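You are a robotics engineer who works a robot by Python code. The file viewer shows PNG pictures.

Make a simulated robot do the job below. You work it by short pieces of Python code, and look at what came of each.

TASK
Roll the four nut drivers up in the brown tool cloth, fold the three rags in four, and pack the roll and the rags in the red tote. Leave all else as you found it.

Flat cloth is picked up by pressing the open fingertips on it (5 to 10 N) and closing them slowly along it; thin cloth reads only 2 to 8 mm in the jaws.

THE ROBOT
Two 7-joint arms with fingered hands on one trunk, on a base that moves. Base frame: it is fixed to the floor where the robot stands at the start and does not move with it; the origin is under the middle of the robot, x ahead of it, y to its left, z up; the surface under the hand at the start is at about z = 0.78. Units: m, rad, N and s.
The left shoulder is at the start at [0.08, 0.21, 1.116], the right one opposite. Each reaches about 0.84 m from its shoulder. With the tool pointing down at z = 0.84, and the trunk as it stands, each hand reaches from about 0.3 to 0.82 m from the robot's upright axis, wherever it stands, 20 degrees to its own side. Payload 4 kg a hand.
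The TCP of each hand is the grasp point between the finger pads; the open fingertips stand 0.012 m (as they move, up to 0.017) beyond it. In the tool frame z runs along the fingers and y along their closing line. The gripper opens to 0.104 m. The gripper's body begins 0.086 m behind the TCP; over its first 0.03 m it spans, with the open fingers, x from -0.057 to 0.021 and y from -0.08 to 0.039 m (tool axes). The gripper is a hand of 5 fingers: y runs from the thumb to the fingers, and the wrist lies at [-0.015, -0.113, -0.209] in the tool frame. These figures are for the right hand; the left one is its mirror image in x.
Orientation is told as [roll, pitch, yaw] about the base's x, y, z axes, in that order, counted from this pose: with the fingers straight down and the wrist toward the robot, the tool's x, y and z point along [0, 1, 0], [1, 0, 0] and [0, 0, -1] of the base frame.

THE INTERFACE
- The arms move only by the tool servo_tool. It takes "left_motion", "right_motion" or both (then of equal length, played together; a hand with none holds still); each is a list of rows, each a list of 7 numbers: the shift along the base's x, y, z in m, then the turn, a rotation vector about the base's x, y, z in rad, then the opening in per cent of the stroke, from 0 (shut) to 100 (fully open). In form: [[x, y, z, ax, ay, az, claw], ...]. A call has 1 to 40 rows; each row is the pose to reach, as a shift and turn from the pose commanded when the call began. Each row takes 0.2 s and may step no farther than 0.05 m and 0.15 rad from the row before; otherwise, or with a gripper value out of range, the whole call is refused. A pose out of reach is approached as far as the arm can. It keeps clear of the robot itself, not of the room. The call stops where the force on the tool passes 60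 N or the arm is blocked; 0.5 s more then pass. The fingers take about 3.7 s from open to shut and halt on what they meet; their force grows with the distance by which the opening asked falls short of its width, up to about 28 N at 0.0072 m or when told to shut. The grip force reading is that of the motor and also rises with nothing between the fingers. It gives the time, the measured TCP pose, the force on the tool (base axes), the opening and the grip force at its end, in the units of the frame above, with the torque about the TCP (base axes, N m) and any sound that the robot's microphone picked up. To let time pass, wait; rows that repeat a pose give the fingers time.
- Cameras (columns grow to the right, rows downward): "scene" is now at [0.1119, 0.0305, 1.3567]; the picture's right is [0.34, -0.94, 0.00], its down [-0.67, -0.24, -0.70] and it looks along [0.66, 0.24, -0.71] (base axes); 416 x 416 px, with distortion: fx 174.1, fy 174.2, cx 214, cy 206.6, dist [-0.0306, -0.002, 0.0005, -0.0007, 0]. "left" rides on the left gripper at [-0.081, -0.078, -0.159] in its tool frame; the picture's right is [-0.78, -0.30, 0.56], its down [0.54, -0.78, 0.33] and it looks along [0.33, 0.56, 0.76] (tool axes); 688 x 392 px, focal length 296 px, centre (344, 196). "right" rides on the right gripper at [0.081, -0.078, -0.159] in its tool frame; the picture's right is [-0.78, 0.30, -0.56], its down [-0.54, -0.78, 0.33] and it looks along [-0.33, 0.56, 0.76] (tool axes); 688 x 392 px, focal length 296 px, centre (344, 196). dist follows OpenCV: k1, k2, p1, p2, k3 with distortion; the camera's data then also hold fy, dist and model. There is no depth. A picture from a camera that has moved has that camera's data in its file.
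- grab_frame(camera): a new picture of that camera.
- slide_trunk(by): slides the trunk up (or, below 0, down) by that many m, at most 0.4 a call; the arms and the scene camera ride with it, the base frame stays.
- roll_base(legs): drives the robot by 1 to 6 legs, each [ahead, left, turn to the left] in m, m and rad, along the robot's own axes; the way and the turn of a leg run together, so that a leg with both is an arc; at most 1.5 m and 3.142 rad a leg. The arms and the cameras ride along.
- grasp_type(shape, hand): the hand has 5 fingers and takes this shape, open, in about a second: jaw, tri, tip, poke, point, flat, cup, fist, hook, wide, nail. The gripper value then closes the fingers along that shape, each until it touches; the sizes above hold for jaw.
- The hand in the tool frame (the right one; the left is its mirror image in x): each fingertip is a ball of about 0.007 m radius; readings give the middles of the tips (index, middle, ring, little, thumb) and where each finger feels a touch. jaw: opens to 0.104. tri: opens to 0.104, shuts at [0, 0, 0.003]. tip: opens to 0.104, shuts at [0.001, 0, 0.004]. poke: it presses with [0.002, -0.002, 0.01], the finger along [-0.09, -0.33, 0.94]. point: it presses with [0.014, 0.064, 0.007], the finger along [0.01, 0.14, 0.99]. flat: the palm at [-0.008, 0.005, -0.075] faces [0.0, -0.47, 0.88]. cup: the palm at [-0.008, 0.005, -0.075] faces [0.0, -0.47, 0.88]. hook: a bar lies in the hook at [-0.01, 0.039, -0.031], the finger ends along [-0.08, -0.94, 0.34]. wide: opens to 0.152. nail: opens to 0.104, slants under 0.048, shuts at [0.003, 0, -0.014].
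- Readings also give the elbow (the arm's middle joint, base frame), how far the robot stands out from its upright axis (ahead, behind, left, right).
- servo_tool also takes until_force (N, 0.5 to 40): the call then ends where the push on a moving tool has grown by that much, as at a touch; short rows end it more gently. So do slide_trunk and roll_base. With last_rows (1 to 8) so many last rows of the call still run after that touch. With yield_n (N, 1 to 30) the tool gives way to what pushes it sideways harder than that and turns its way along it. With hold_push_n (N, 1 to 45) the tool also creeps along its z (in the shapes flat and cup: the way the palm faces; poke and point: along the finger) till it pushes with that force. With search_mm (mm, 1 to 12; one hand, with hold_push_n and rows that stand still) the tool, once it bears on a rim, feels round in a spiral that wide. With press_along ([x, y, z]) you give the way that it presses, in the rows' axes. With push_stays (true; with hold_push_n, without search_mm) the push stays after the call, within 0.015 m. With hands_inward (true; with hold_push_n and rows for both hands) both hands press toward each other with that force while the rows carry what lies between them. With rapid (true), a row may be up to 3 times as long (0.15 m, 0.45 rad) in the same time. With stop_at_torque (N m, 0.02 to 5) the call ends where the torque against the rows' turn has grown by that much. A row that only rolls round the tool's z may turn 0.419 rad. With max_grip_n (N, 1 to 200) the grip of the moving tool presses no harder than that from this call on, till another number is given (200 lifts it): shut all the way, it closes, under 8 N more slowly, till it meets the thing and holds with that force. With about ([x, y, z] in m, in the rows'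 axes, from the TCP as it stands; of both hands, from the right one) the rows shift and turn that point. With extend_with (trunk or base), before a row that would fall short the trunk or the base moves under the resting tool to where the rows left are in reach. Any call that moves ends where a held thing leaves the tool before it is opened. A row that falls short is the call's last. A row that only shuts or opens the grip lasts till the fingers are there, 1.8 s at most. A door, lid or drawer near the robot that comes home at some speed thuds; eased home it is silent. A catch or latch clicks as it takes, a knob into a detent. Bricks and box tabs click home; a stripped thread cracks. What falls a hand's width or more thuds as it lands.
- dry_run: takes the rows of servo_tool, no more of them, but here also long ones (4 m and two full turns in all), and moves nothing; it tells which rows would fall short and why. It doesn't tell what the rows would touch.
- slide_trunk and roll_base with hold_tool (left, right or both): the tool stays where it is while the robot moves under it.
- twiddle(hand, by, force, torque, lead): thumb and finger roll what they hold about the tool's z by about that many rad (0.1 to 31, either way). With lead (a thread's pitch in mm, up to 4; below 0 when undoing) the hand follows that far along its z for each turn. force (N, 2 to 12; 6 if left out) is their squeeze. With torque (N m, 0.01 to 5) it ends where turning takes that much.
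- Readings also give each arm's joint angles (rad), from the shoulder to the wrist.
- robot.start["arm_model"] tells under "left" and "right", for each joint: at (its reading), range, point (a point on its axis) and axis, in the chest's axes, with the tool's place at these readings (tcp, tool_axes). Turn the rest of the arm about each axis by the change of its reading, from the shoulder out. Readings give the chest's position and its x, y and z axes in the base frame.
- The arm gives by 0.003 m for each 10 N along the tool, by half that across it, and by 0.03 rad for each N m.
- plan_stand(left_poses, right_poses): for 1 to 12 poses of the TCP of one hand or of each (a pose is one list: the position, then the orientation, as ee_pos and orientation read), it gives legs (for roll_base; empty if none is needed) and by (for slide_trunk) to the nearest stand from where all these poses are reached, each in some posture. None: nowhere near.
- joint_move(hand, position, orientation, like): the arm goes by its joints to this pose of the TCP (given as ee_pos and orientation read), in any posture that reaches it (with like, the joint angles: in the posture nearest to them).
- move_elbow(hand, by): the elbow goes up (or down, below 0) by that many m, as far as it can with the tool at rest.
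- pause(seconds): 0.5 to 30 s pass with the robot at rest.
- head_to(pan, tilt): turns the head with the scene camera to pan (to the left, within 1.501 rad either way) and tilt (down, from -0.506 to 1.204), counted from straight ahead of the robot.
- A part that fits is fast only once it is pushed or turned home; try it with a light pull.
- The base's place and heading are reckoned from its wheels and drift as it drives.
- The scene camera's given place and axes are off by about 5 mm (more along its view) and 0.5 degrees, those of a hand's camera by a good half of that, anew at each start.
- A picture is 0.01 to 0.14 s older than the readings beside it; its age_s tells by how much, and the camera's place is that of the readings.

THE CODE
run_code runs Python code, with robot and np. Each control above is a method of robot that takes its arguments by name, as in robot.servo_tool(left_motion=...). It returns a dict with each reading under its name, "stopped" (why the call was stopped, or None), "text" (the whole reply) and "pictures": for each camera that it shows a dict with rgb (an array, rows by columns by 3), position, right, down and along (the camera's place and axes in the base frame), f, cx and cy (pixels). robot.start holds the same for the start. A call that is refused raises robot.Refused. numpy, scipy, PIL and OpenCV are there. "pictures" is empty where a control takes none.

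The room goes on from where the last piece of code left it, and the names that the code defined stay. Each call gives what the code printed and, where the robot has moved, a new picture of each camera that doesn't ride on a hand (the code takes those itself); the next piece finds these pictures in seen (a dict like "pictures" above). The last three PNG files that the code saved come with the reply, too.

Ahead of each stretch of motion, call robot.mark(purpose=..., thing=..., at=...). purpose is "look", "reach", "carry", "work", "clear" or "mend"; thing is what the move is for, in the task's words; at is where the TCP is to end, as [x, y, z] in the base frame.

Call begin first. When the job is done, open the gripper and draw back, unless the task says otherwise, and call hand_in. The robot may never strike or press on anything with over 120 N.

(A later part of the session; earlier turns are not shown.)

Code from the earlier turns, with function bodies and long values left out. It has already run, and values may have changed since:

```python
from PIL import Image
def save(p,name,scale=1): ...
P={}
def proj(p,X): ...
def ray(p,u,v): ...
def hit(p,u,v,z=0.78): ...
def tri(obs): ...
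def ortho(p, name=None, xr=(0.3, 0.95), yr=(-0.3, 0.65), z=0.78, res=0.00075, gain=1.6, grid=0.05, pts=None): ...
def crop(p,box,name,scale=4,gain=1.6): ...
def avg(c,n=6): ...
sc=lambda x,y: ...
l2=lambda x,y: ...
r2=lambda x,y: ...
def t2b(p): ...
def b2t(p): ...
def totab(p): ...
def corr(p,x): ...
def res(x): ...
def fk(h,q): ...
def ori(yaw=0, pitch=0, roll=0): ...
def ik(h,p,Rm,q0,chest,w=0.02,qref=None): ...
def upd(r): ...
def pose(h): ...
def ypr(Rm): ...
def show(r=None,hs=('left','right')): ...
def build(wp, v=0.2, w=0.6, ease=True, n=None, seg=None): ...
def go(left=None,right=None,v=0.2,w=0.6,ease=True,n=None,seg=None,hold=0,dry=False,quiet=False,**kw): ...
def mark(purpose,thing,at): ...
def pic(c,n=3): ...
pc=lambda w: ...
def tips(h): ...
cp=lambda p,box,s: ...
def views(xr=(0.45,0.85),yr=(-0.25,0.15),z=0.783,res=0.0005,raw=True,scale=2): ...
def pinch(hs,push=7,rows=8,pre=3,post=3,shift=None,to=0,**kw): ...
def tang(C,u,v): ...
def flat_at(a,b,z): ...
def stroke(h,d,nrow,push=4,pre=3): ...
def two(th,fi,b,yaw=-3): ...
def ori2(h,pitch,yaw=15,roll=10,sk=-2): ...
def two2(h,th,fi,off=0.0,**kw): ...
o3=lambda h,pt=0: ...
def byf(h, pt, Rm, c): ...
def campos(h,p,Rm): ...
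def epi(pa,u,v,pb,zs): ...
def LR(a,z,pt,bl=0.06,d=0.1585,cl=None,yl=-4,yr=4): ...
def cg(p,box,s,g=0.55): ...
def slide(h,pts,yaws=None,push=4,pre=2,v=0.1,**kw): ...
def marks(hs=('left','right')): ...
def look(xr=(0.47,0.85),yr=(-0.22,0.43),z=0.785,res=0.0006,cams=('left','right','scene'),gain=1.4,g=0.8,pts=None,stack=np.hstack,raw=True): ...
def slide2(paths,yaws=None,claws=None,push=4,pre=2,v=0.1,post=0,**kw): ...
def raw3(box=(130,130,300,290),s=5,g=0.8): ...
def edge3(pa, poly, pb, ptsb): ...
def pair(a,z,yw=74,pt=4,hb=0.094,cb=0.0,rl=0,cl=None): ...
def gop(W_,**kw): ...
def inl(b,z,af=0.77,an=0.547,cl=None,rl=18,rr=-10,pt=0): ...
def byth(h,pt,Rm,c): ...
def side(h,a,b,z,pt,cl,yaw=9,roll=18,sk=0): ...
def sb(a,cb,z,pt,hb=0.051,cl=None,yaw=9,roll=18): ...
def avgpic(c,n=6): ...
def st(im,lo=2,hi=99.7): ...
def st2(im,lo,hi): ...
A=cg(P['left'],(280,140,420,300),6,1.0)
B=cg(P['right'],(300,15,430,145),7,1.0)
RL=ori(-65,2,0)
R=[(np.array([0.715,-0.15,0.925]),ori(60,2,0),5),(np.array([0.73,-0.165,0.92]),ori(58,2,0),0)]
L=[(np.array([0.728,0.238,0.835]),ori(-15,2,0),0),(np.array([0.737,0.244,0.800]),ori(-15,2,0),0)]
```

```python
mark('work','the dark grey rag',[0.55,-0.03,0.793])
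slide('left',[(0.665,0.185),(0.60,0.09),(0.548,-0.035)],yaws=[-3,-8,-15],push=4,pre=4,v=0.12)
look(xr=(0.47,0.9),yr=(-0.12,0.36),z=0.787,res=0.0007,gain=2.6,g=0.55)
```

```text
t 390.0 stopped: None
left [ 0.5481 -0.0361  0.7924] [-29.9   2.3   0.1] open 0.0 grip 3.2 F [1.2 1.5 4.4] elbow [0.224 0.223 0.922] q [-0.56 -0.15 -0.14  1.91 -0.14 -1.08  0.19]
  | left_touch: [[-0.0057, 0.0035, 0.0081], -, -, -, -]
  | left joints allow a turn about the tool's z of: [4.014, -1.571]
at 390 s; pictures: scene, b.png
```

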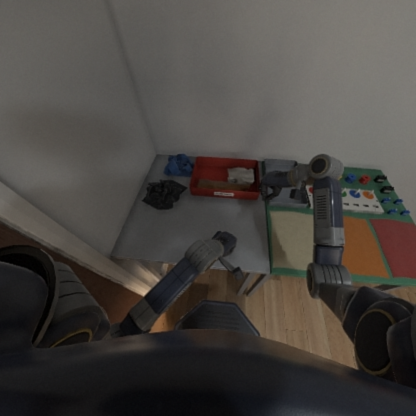

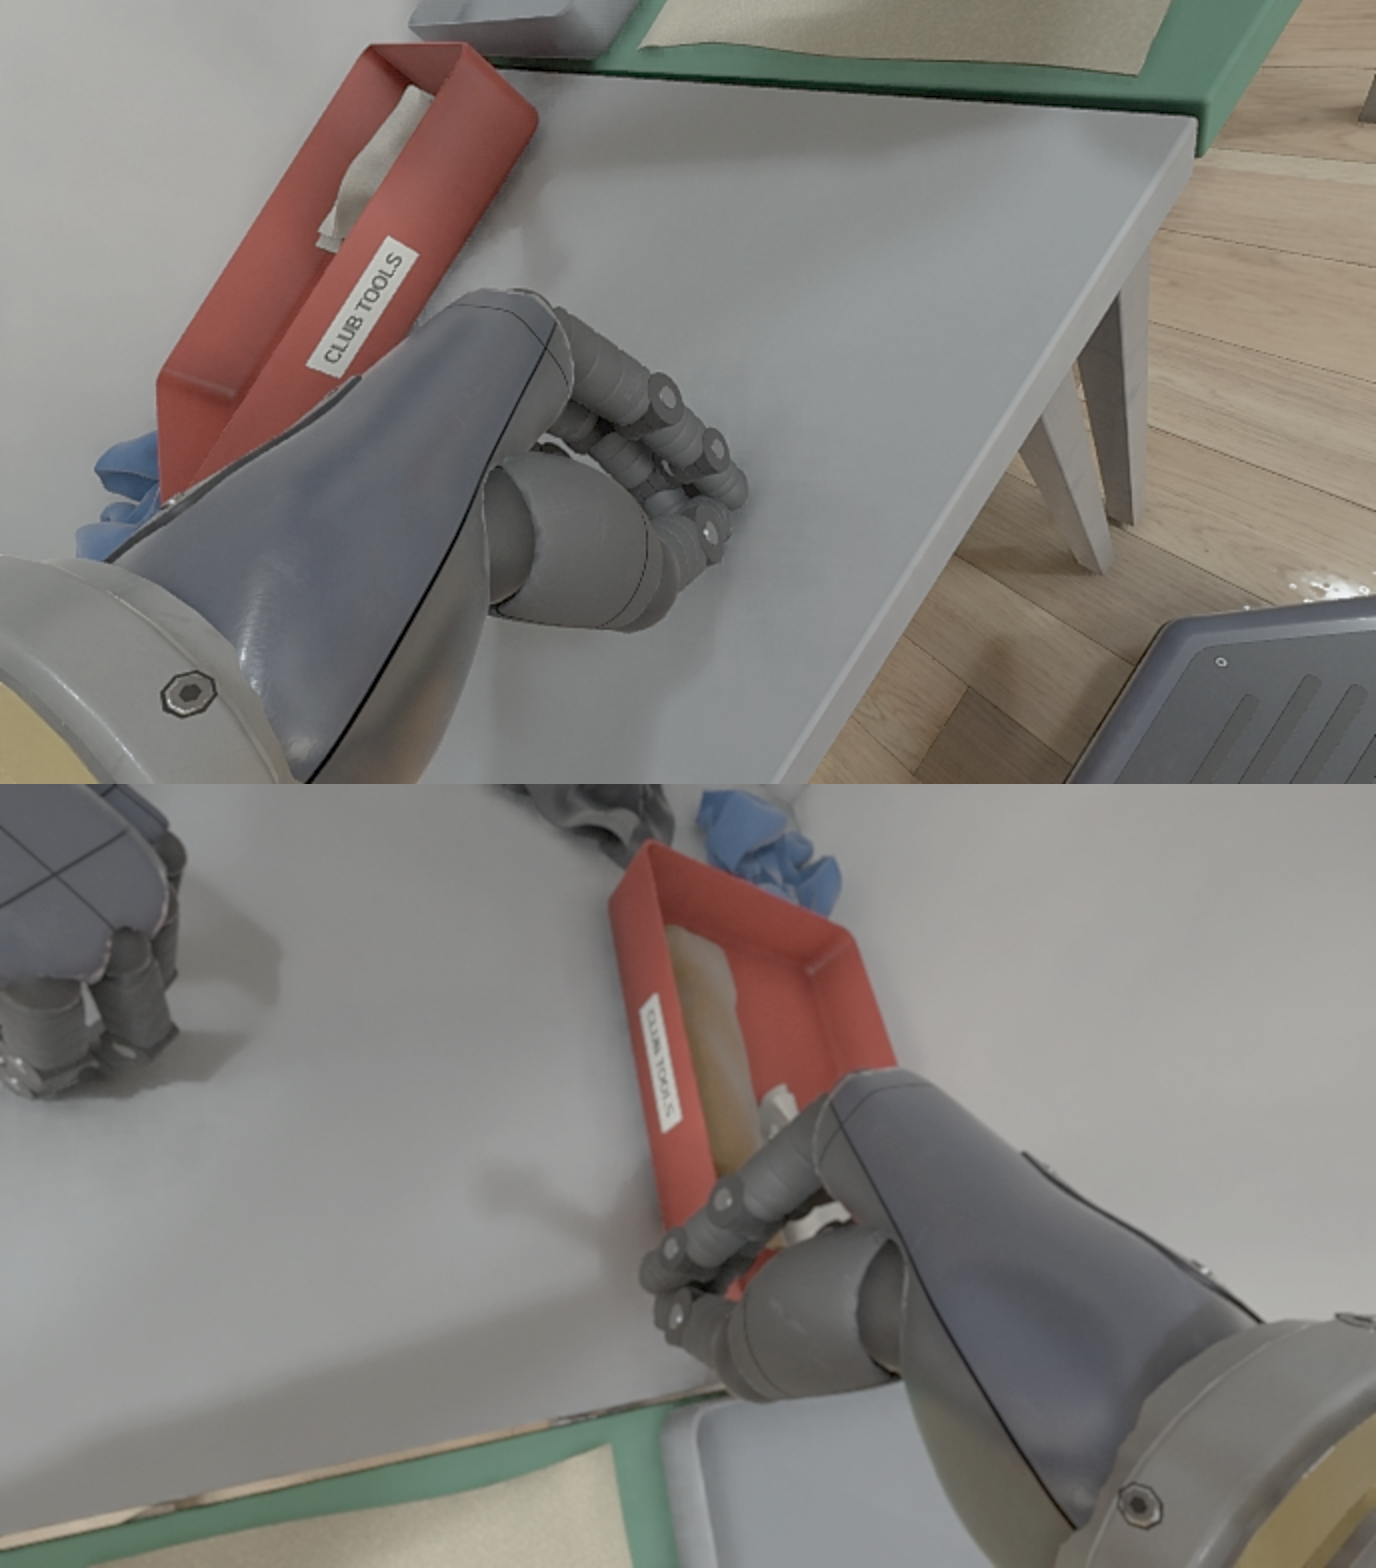

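```python
mark('mend','the dark grey rag',[0.725,0.24,0.83])
go(left=[(np.array([0.60,0.07,0.84]),ori(-22,2,0),8),(np.array([0.705,0.235,0.835]),ori(-15,2,0),8)],v=0.22,w=0.7)
pic('left',8);pic('scene',8)
Image.fromarray(np.hstack([ortho(P['left'],None,(0.68,0.92),(0.16,0.36),z=0.786,res=0.0003,gain=3.0),ortho(P['scene'],None,(0.68,0.92),(0.16,0.42),z=0.786,res=0.0003,gain=4.0)])).save('c.png')
Image.fromarray(st2(cg(P['left'],(240,110,440,310),5,1.0),0,80)).save('d.png')
```

```text
t 392.5 stopped: None
left [0.7053 0.2363 0.8328] [-15.1   1.8  -0.3] open 0.0081 grip 0.1 F [-0.6 -1.2  0.7] elbow [0.336 0.179 0.921] q [-0.02  0.26  0.38  1.67  0.3  -1.36 -0.62]
  | left joints allow a turn about the tool's z of: [2.967, -3.665]
at 392 s; pictures: scene, c.png, d.png
```

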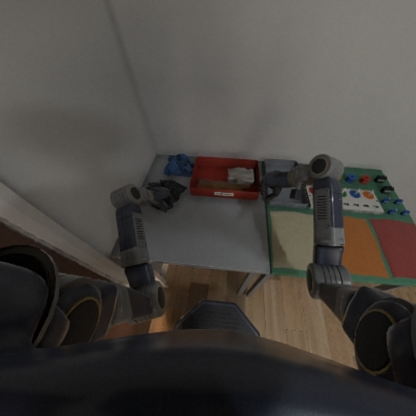

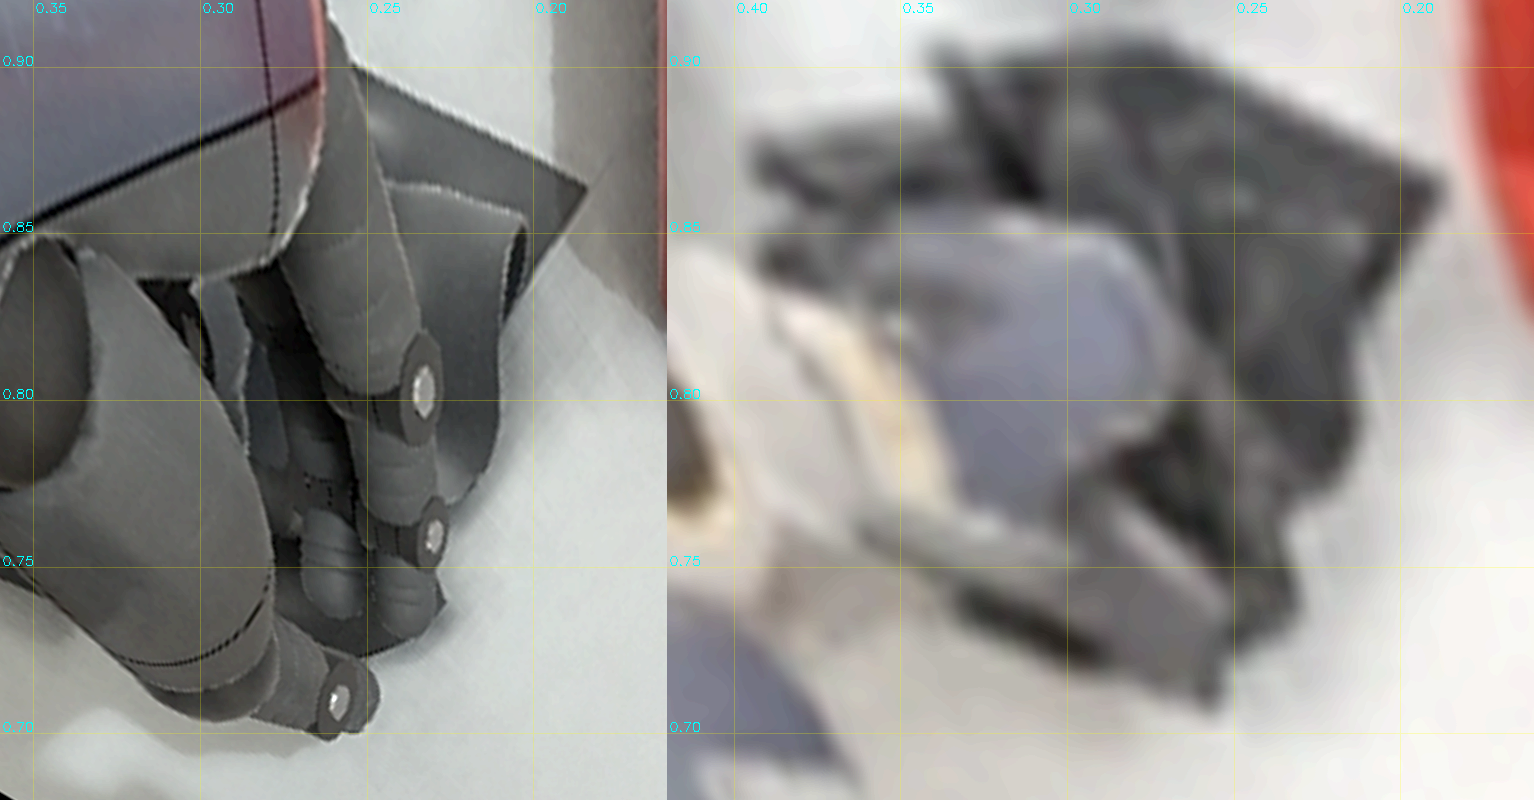

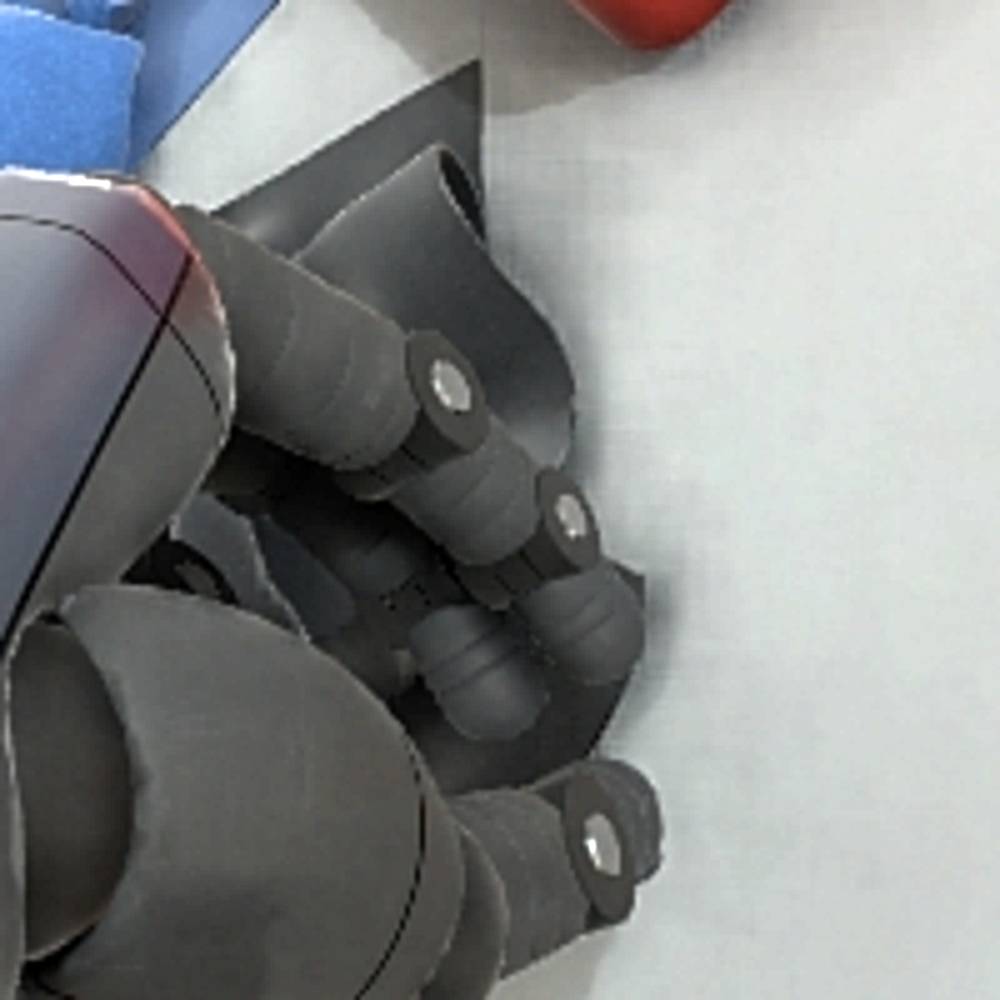

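```python
mark('reach','the dark grey rag',[0.729,0.247,0.795])
go(left=[(np.array([0.724,0.245,0.812]),ori(-12,1,0),30),(np.array([0.729,0.247,0.7945]),ori(-12,1,0),32)],seg=[0.8,0.6])
print(tips('left').round(3))
pinch(['left'],push=6,rows=8,pre=2,post=4,max_grip_n=15)
pic('left',5)
Image.fromarray(st2(cg(P['left'],(260,150,440,330),5,1.0),0,80)).save('d.png')
```

```text
t 394.4 stopped: None
left [0.7295 0.2467 0.7946] [-12.    0.9   0.4] open 0.0322 grip 0.0 F [-0.  -1.5  0.6] elbow [0.346 0.178 0.923] q [-0.02  0.3   0.38  1.5   0.25 -1.22 -0.61]
  | left joints allow a turn about the tool's z of: [2.269, -3.142]
[[0.751 0.234 0.79 ]
 [0.754 0.25  0.79 ]
 [0.727 0.272 0.85 ]
 [0.727 0.284 0.857]
 [0.705 0.252 0.791]]
t 399.6 stopped: None
left [0.7302 0.2461 0.7936] [-12.    1.1   0.3] open 0.0 grip 15.0 F [-0.7  1.   5.9] elbow [0.346 0.178 0.923] q [-0.02  0.3   0.38  1.49  0.25 -1.21 -0.61]
  | left_mean force: [-0.28, -0.55, 5.8]
  | right_mean force: [0.41, 1.02, 0.27]
  | left joints allow a turn about the tool's z of: [2.269, -3.142]
at 400 s; pictures: scene, d.png
```

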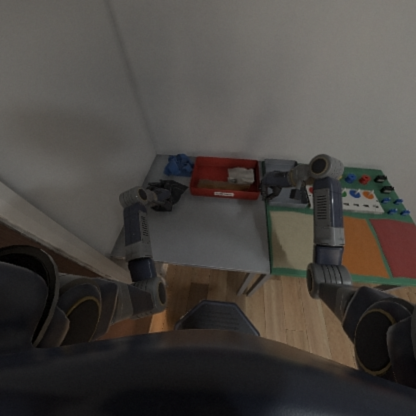

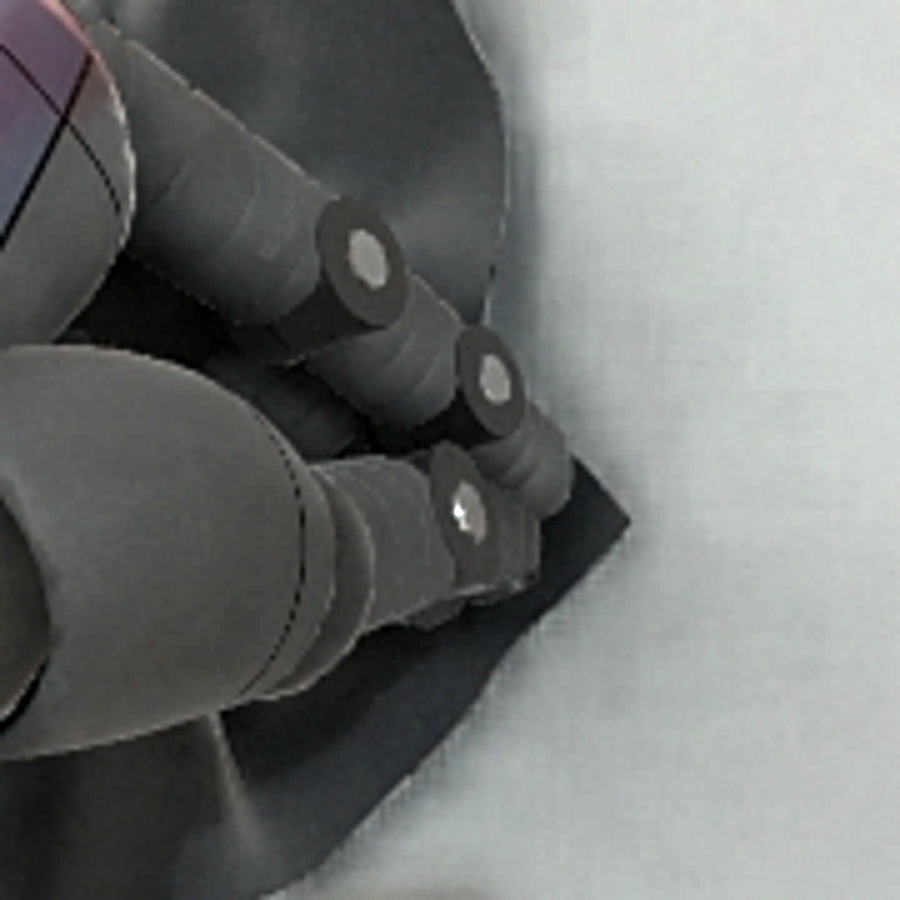

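```python
mark('work','the dark grey rag',[0.55,-0.03,0.793])
slide('left',[(0.665,0.19)],yaws=[-4],push=5,pre=1,v=0.08)
pic('left',3)
Image.fromarray(cg(P['left'],(0,0,688,392),2,0.5)).save('d.png')
```

```text
t 401.6 stopped: None
left [0.665  0.1905 0.7934] [-15.8   1.2   0.1] open 0.0 grip 15.0 F [0.9 1.  5.2] elbow [0.271 0.182 0.915] q [-0.13  0.05  0.31  1.75  0.29 -1.2  -0.49]
  | left joints allow a turn about the tool's z of: [3.142, -3.665]
at 402 s; pictures: scene, d.png
```

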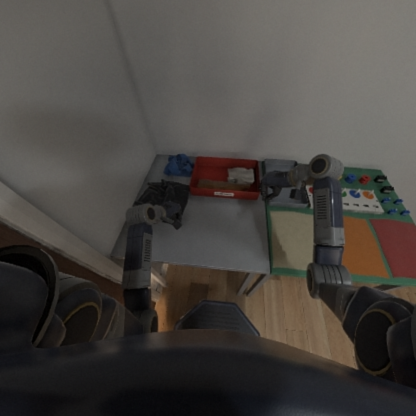

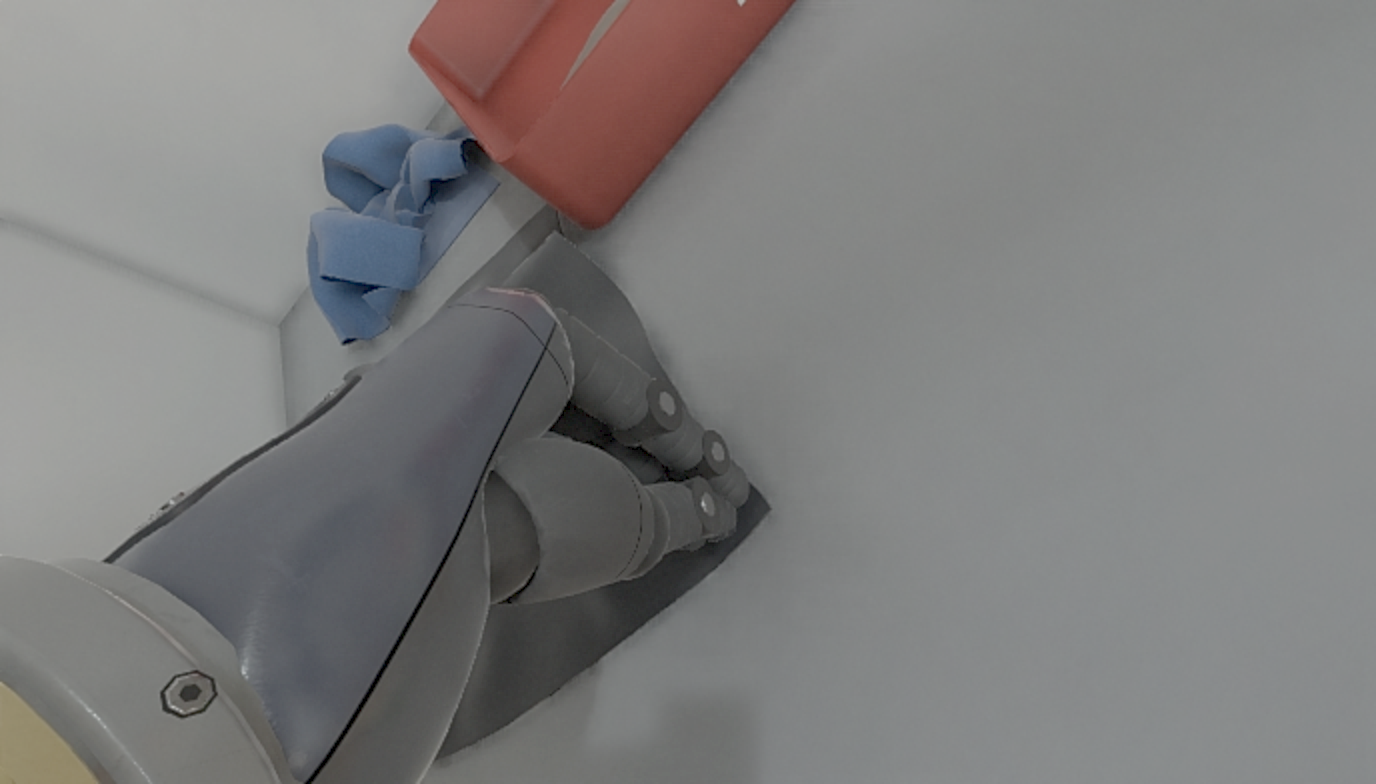

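```python
slide('left',[(0.595,0.11),(0.545,-0.04)],yaws=[-4,-12],push=5,pre=1,v=0.1)
def look(xr=(0.47,0.85),yr=(-0.22,0.43),z=0.785,res=0.0006,cams=('left','right','scene'),gain=1.4,g=0.8,pts=None,stack=np.hstack,raw=True):
    for c in('scene','left','right'): pic(c,5)
    Image.fromarray(stack([ortho(P[c],None,xr,yr,z=z,res=res,gain=gain*(1.4 if c=='scene' else 1),pts=pts) for c in cams])).save('a.png')
    if raw: Image.fromarray(np.vstack([cg(P[c],(0,0,688,392),2,g) for c in('left','right')])).save('b.png')
look(xr=(0.47,0.9),yr=(-0.12,0.36),z=0.787,res=0.0007,gain=2.6,g=0.55)
```

```text
t 405.3 stopped: None
left [ 0.5446 -0.0404  0.7934] [-28.2   1.4   0.2] open 0.0 grip 14.9 F [0.3 1.8 5. ] elbow [0.226 0.218 0.921] q [-0.46 -0.13 -0.26  1.9  -0.19 -1.12  0.24]
  | left joints allow a turn about the tool's z of: [4.014, -1.396]
at 405 s; pictures: scene, b.png
```

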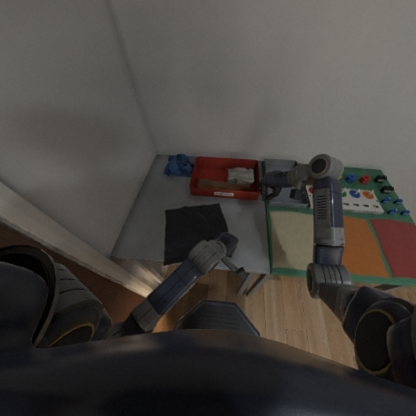

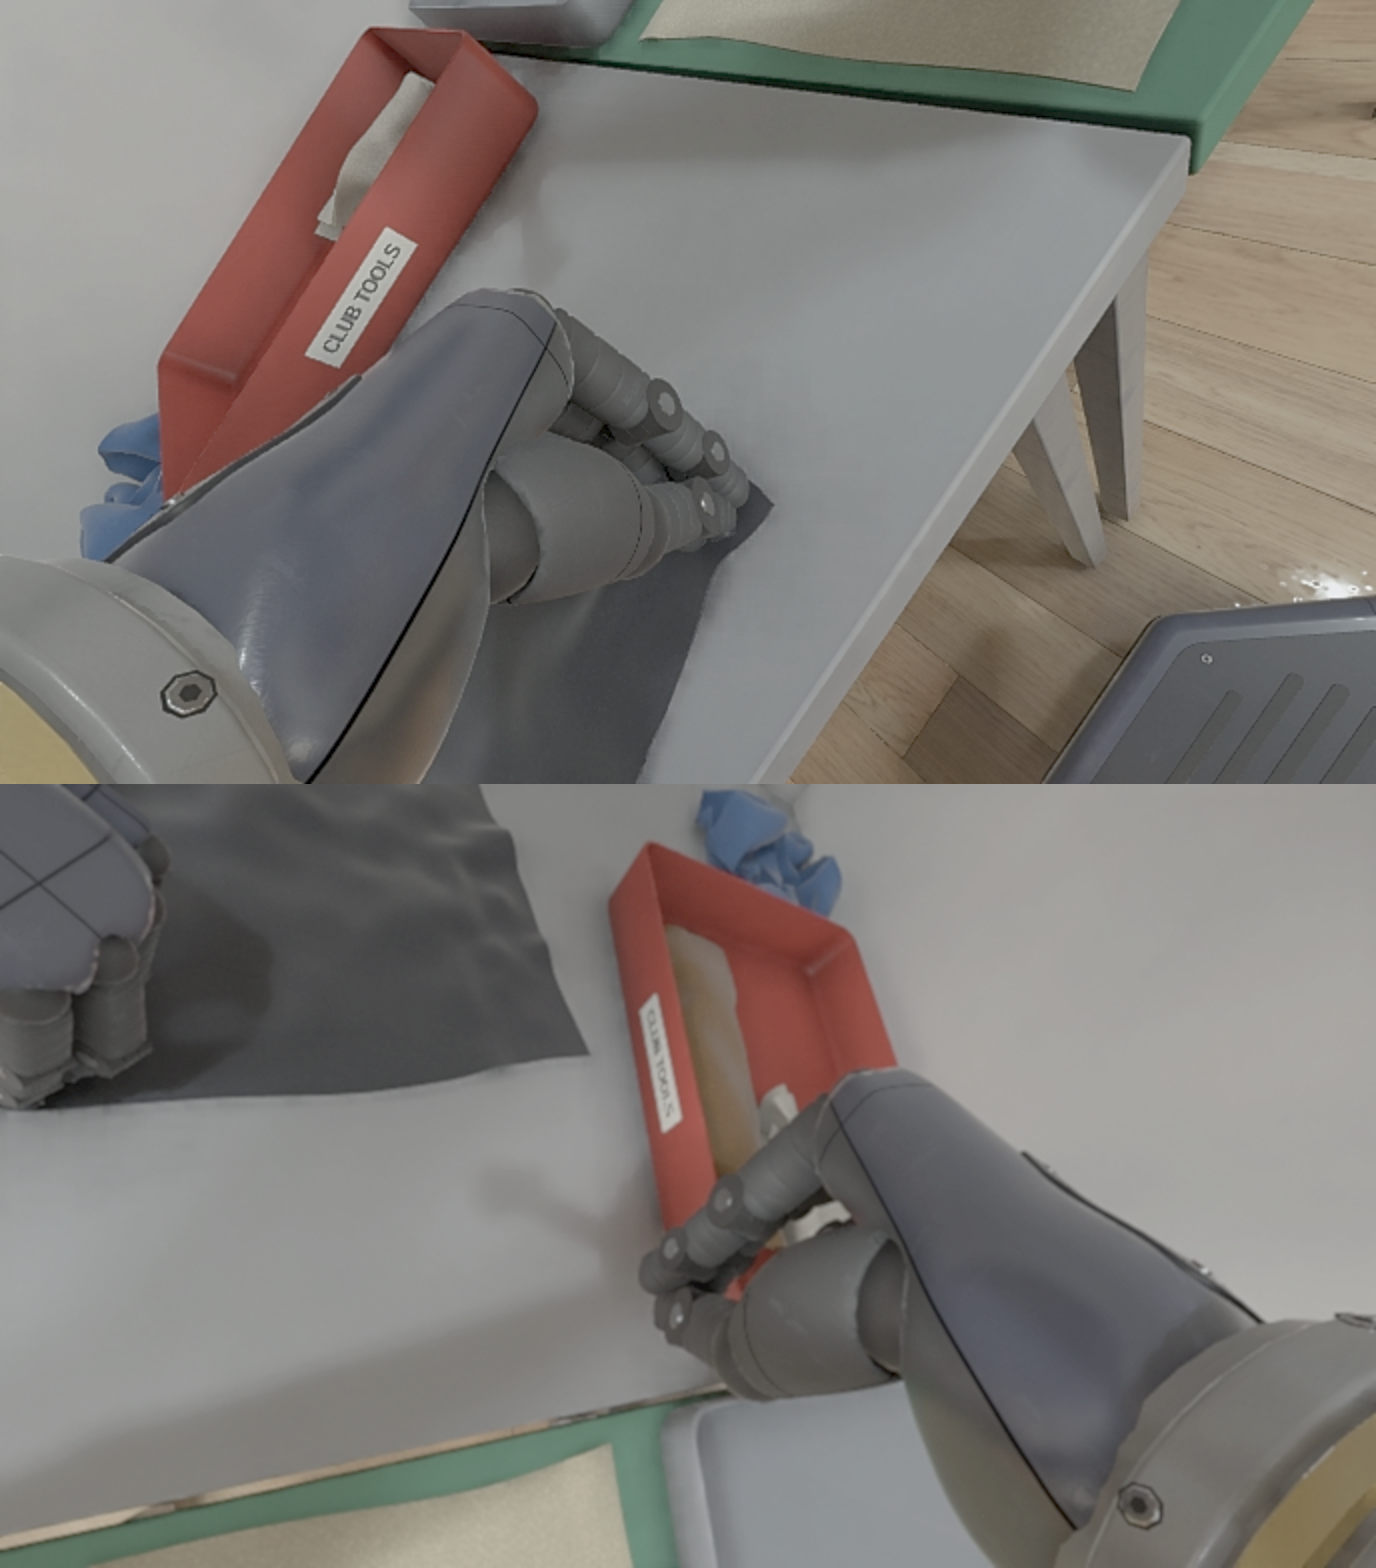

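```python
look(xr=(0.47,0.85),yr=(-0.12,0.32),z=0.785,res=0.0007,gain=2.4,g=0.55,raw=False)
```

```text
at 405 s; pictures: a.png
```

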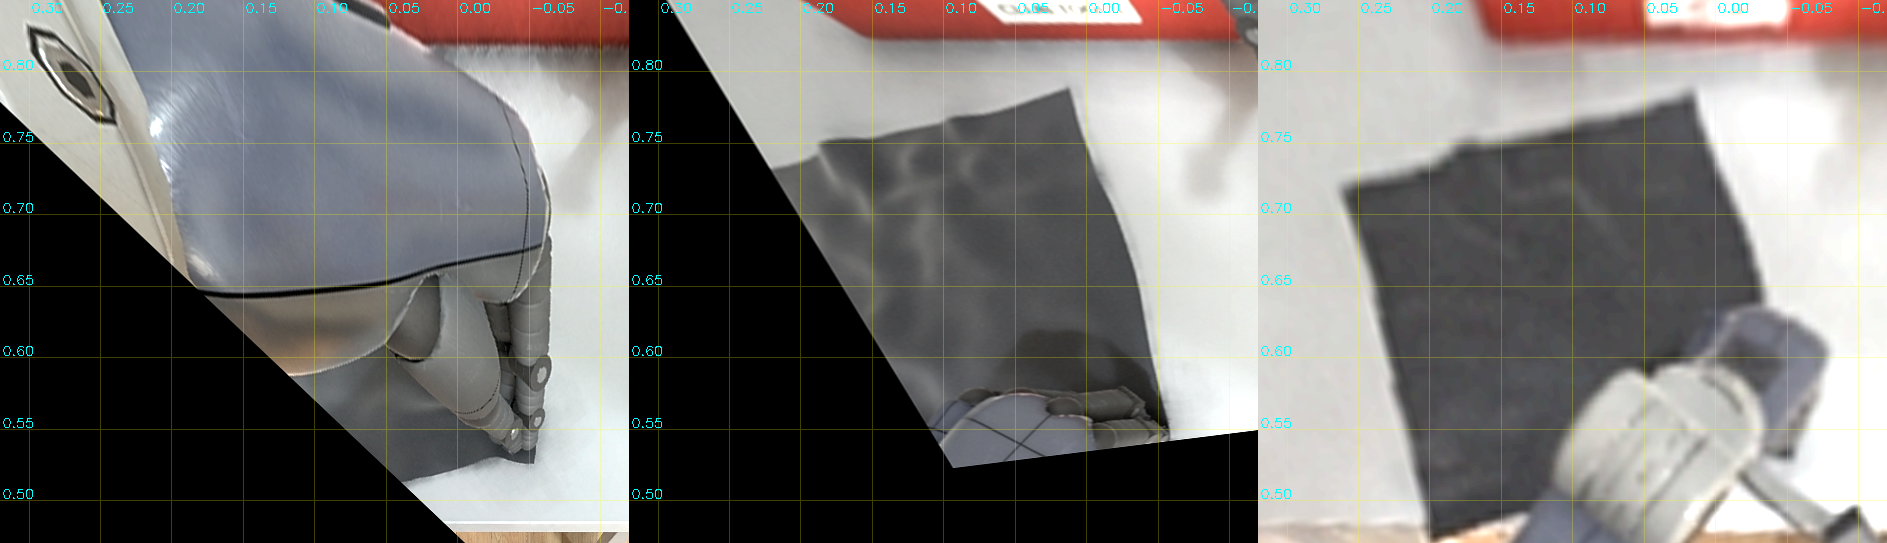

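```python
def inl2(pf,pn,z,ang,cl=None,rl=12,rr=-10,pt=0,yl=-88,yr=90):
    return (np.array([pf[0],pf[1],z+0.002]),ori(yl+ang,-pt,rl),cl),(np.array([pn[0],pn[1],z]),ori(yr+ang,pt,rr),cl)
Lh,Rh=inl2((0.73,0.132),(0.527,0.082),0.86,13,60)
L=[(np.array([0.57,0.0,0.86]),ori(-38,1,3),15),(np.array([0.68,0.11,0.88]),ori(-62,0,9),45),Lh]
R=[(np.array([0.70,-0.165,0.92]),ori(62,2,0),15),(np.array([0.58,-0.07,0.90]),ori(85,1,-6),45),Rh]
go(left=L,right=R,v=0.18,w=0.7,dry=True)
print(campos('left',*Lh[:2]),campos('right',*Rh[:2]))
```

```text
14 rows; every row is in reach
left fingertips at the last pose, as now bent (base frame): [[0.679, 0.279, 0.853], [0.692, 0.293, 0.859], [0.692, 0.296, 0.929], [0.701, 0.301, 0.937], [0.683, 0.288, 0.857]]
right fingertips at the last pose, as now bent (base frame): [[0.49, 0.192, 0.854], [0.504, 0.201, 0.858], [0.513, 0.195, 0.923], [0.522, 0.199, 0.931], [0.501, 0.19, 0.858]]
[0.6014 0.1783 1.0007] [ 0.4399 -0.0182  1.0025]
at 405 s; pictures: scene
```

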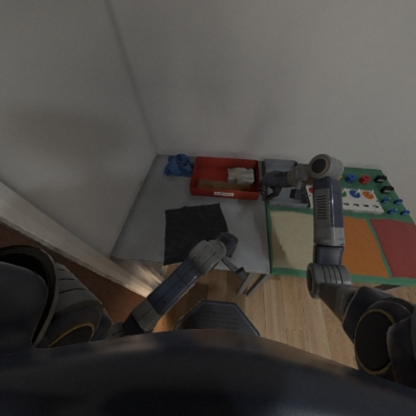

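```python
mark('reach','the dark grey rag',[0.73,0.132,0.86])
p0,_=pose('left');p1,_=pose('right')
L=[(p0+[0.001,0.001,0.022],None,3),(np.array([0.585,0.015,0.865]),ori(-40,1,3),18),(np.array([0.69,0.115,0.88]),ori(-64,0,9),45),Lh]
R=[(p1,None,3),(np.array([0.70,-0.16,0.92]),ori(63,2,0),15),(np.array([0.575,-0.06,0.895]),ori(87,1,-6),45),Rh]
go(left=L,right=R,seg=[0.35,0.55,1.0,1.0])
look(xr=(0.45,0.83),yr=(-0.1,0.32),z=0.784,res=0.00065,gain=2.4,g=0.55)
```

```text
t 409.6 stopped: None
left [0.73   0.1329 0.8599] [-75.   -0.3  12. ] open 0.0615 grip 0.1 F [-1.1 -1.  -0.3] elbow [0.401 0.193 0.943] q [ 0.06  0.49  0.08  1.45  0.57 -1.63 -1.39]
right [0.5277 0.0823 0.8595] [103.2  -0.3  -9.8] open 0.0629 grip 0.0 F [-0.7  1.   0.8] elbow [ 0.371 -0.246  0.931] q [-0.02  0.36 -0.8   1.75  0.67 -1.45 -0.89]
  | left joints allow a turn about the tool's z of: [2.443, -1.745]
  | right joints allow a turn about the tool's z of: [2.269, -1.92]
at 410 s; pictures: scene, a.png, b.png
```

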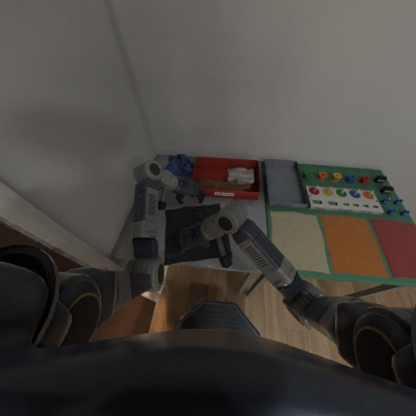

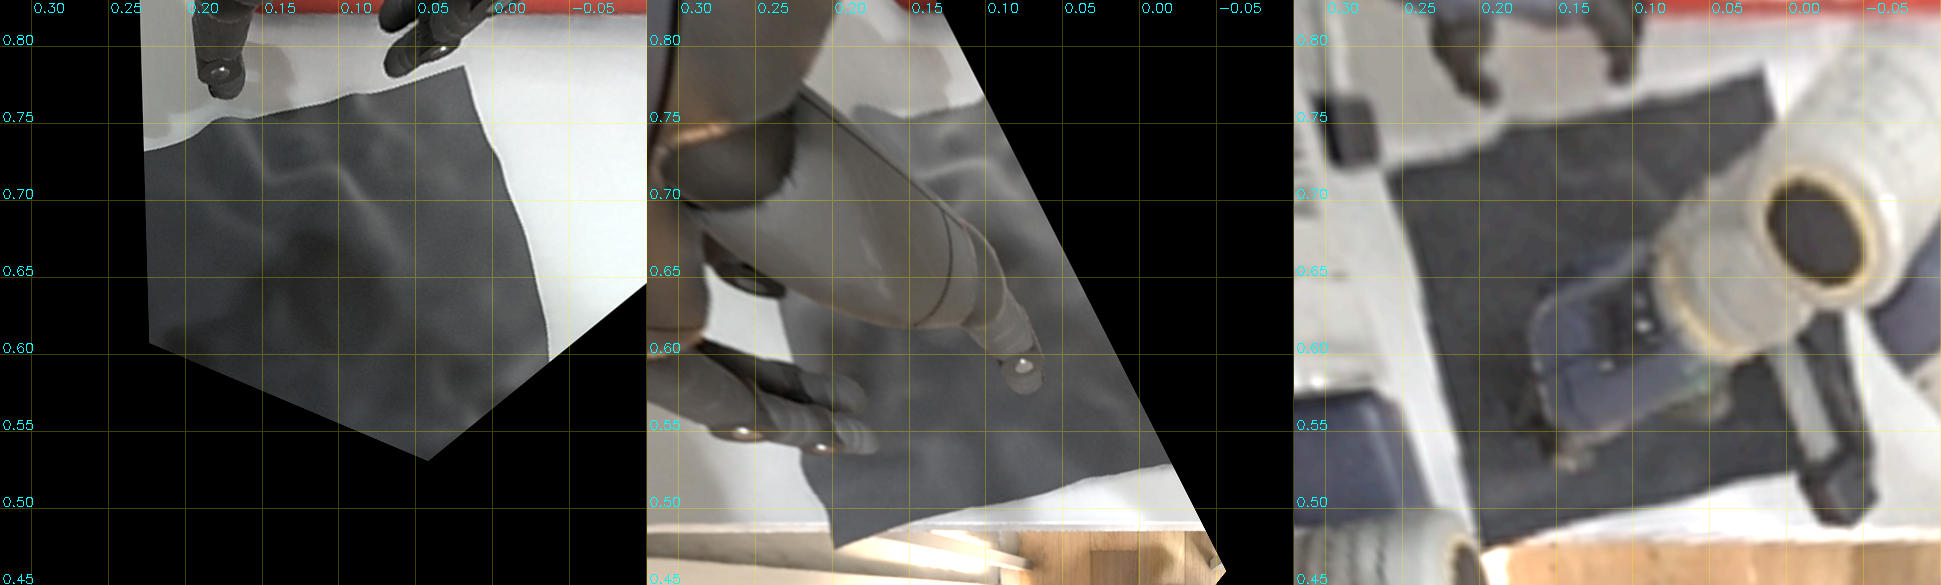

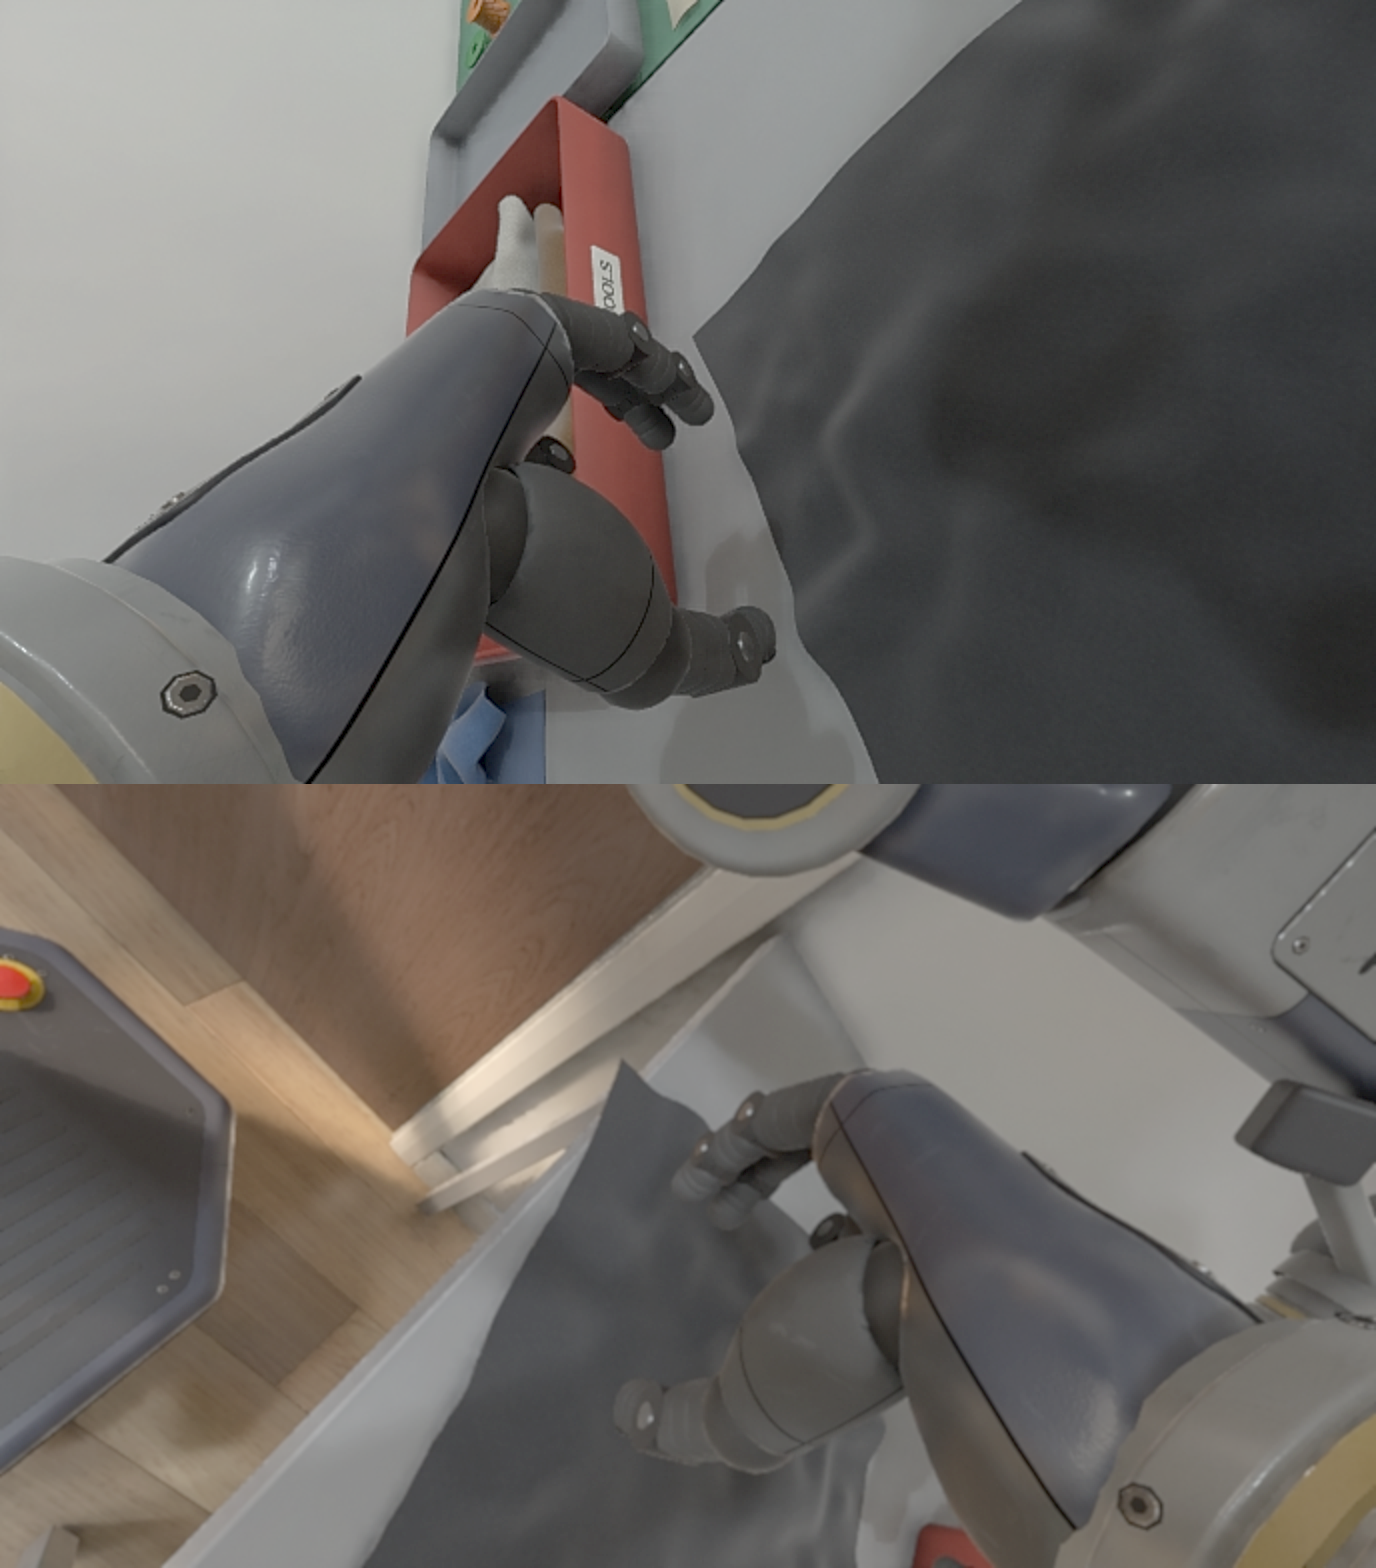

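```python
mark('reach','the dark grey rag',[0.737,0.137,0.796])
Lp,Rp=inl2((0.737,0.137),(0.531,0.0795),0.7955,14.5,62,rl=8,rr=-6,pt=0)
Lp=(np.array([0.737,0.137,0.7965]),ori(-74,1,8),62);Rp=(np.array([0.531,0.0795,0.796]),ori(104,1,-6),62)
go(left=[Lp],right=[Rp],v=0.08)
print(tips('left').round(3),tips('right').round(3))
mark('work','the dark grey rag',[0.737,0.137,0.796])
pinch(['left','right'],push=7,rows=13,pre=2,post=3,max_grip_n=15)
for c in('left','right'): pic(c)
Image.fromarray(np.vstack([cg(P[c],(0,0,688,392),2,0.5) for c in('left','right')])).save('b.png')
```

```text
t 411.2 stopped: None
left [0.7365 0.1371 0.7964] [-74.    0.9   8.2] open 0.0638 grip 0.1 F [-1.2 -1.2  1.7] elbow [0.398 0.195 0.941] q [ 0.08  0.48  0.1   1.24  0.6  -1.5  -1.48]
right [0.5308 0.079  0.796 ] [103.8   1.   -6.2] open 0.0653 grip 0.0 F [-0.3  3.   1. ] elbow [ 0.35  -0.249  0.925] q [ 0.02  0.29 -0.79  1.57  0.72 -1.33 -1.06]
  | left joints allow a turn about the tool's z of: [1.92, -2.269]
  | right joints allow a turn about the tool's z of: [2.269, -1.92]
[[0.739 0.099 0.791]
 [0.755 0.102 0.794]
 [0.75  0.149 0.854]
 [0.759 0.154 0.863]
 [0.726 0.175 0.793]] [[0.514 0.115 0.791]
 [0.53  0.12  0.793]
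 [0.551 0.076 0.854]
 [0.562 0.077 0.862]
 [0.541 0.041 0.792]]
t 418.5 stopped: None
left [0.7385 0.1362 0.7934] [-73.9   1.4   7.9] open 0.011 grip 14.9 F [-0.1 -1.1  6.9] elbow [0.401 0.195 0.943] q [ 0.08  0.49  0.1   1.21  0.61 -1.49 -1.49]
right [0.5322 0.0804 0.7919] [103.8   1.4  -6.4] open 0.0093 grip 14.8 F [1.2 3.5 7.3] elbow [ 0.351 -0.248  0.925] q [ 0.01  0.29 -0.79  1.55  0.73 -1.31 -1.07]
  | left_mean force: [-0.38, -0.46, 6.27]
  | right_mean force: [-0.15, 2.82, 6.51]
  | right_touch: [[0.012, 0.0107, 0.0115], -, -, -, -]
  | left joints allow a turn about the tool's z of: [1.92, -4.189]
  | right joints allow a turn about the tool's z of: [2.269, -1.92]
at 419 s; pictures: scene, b.png
```

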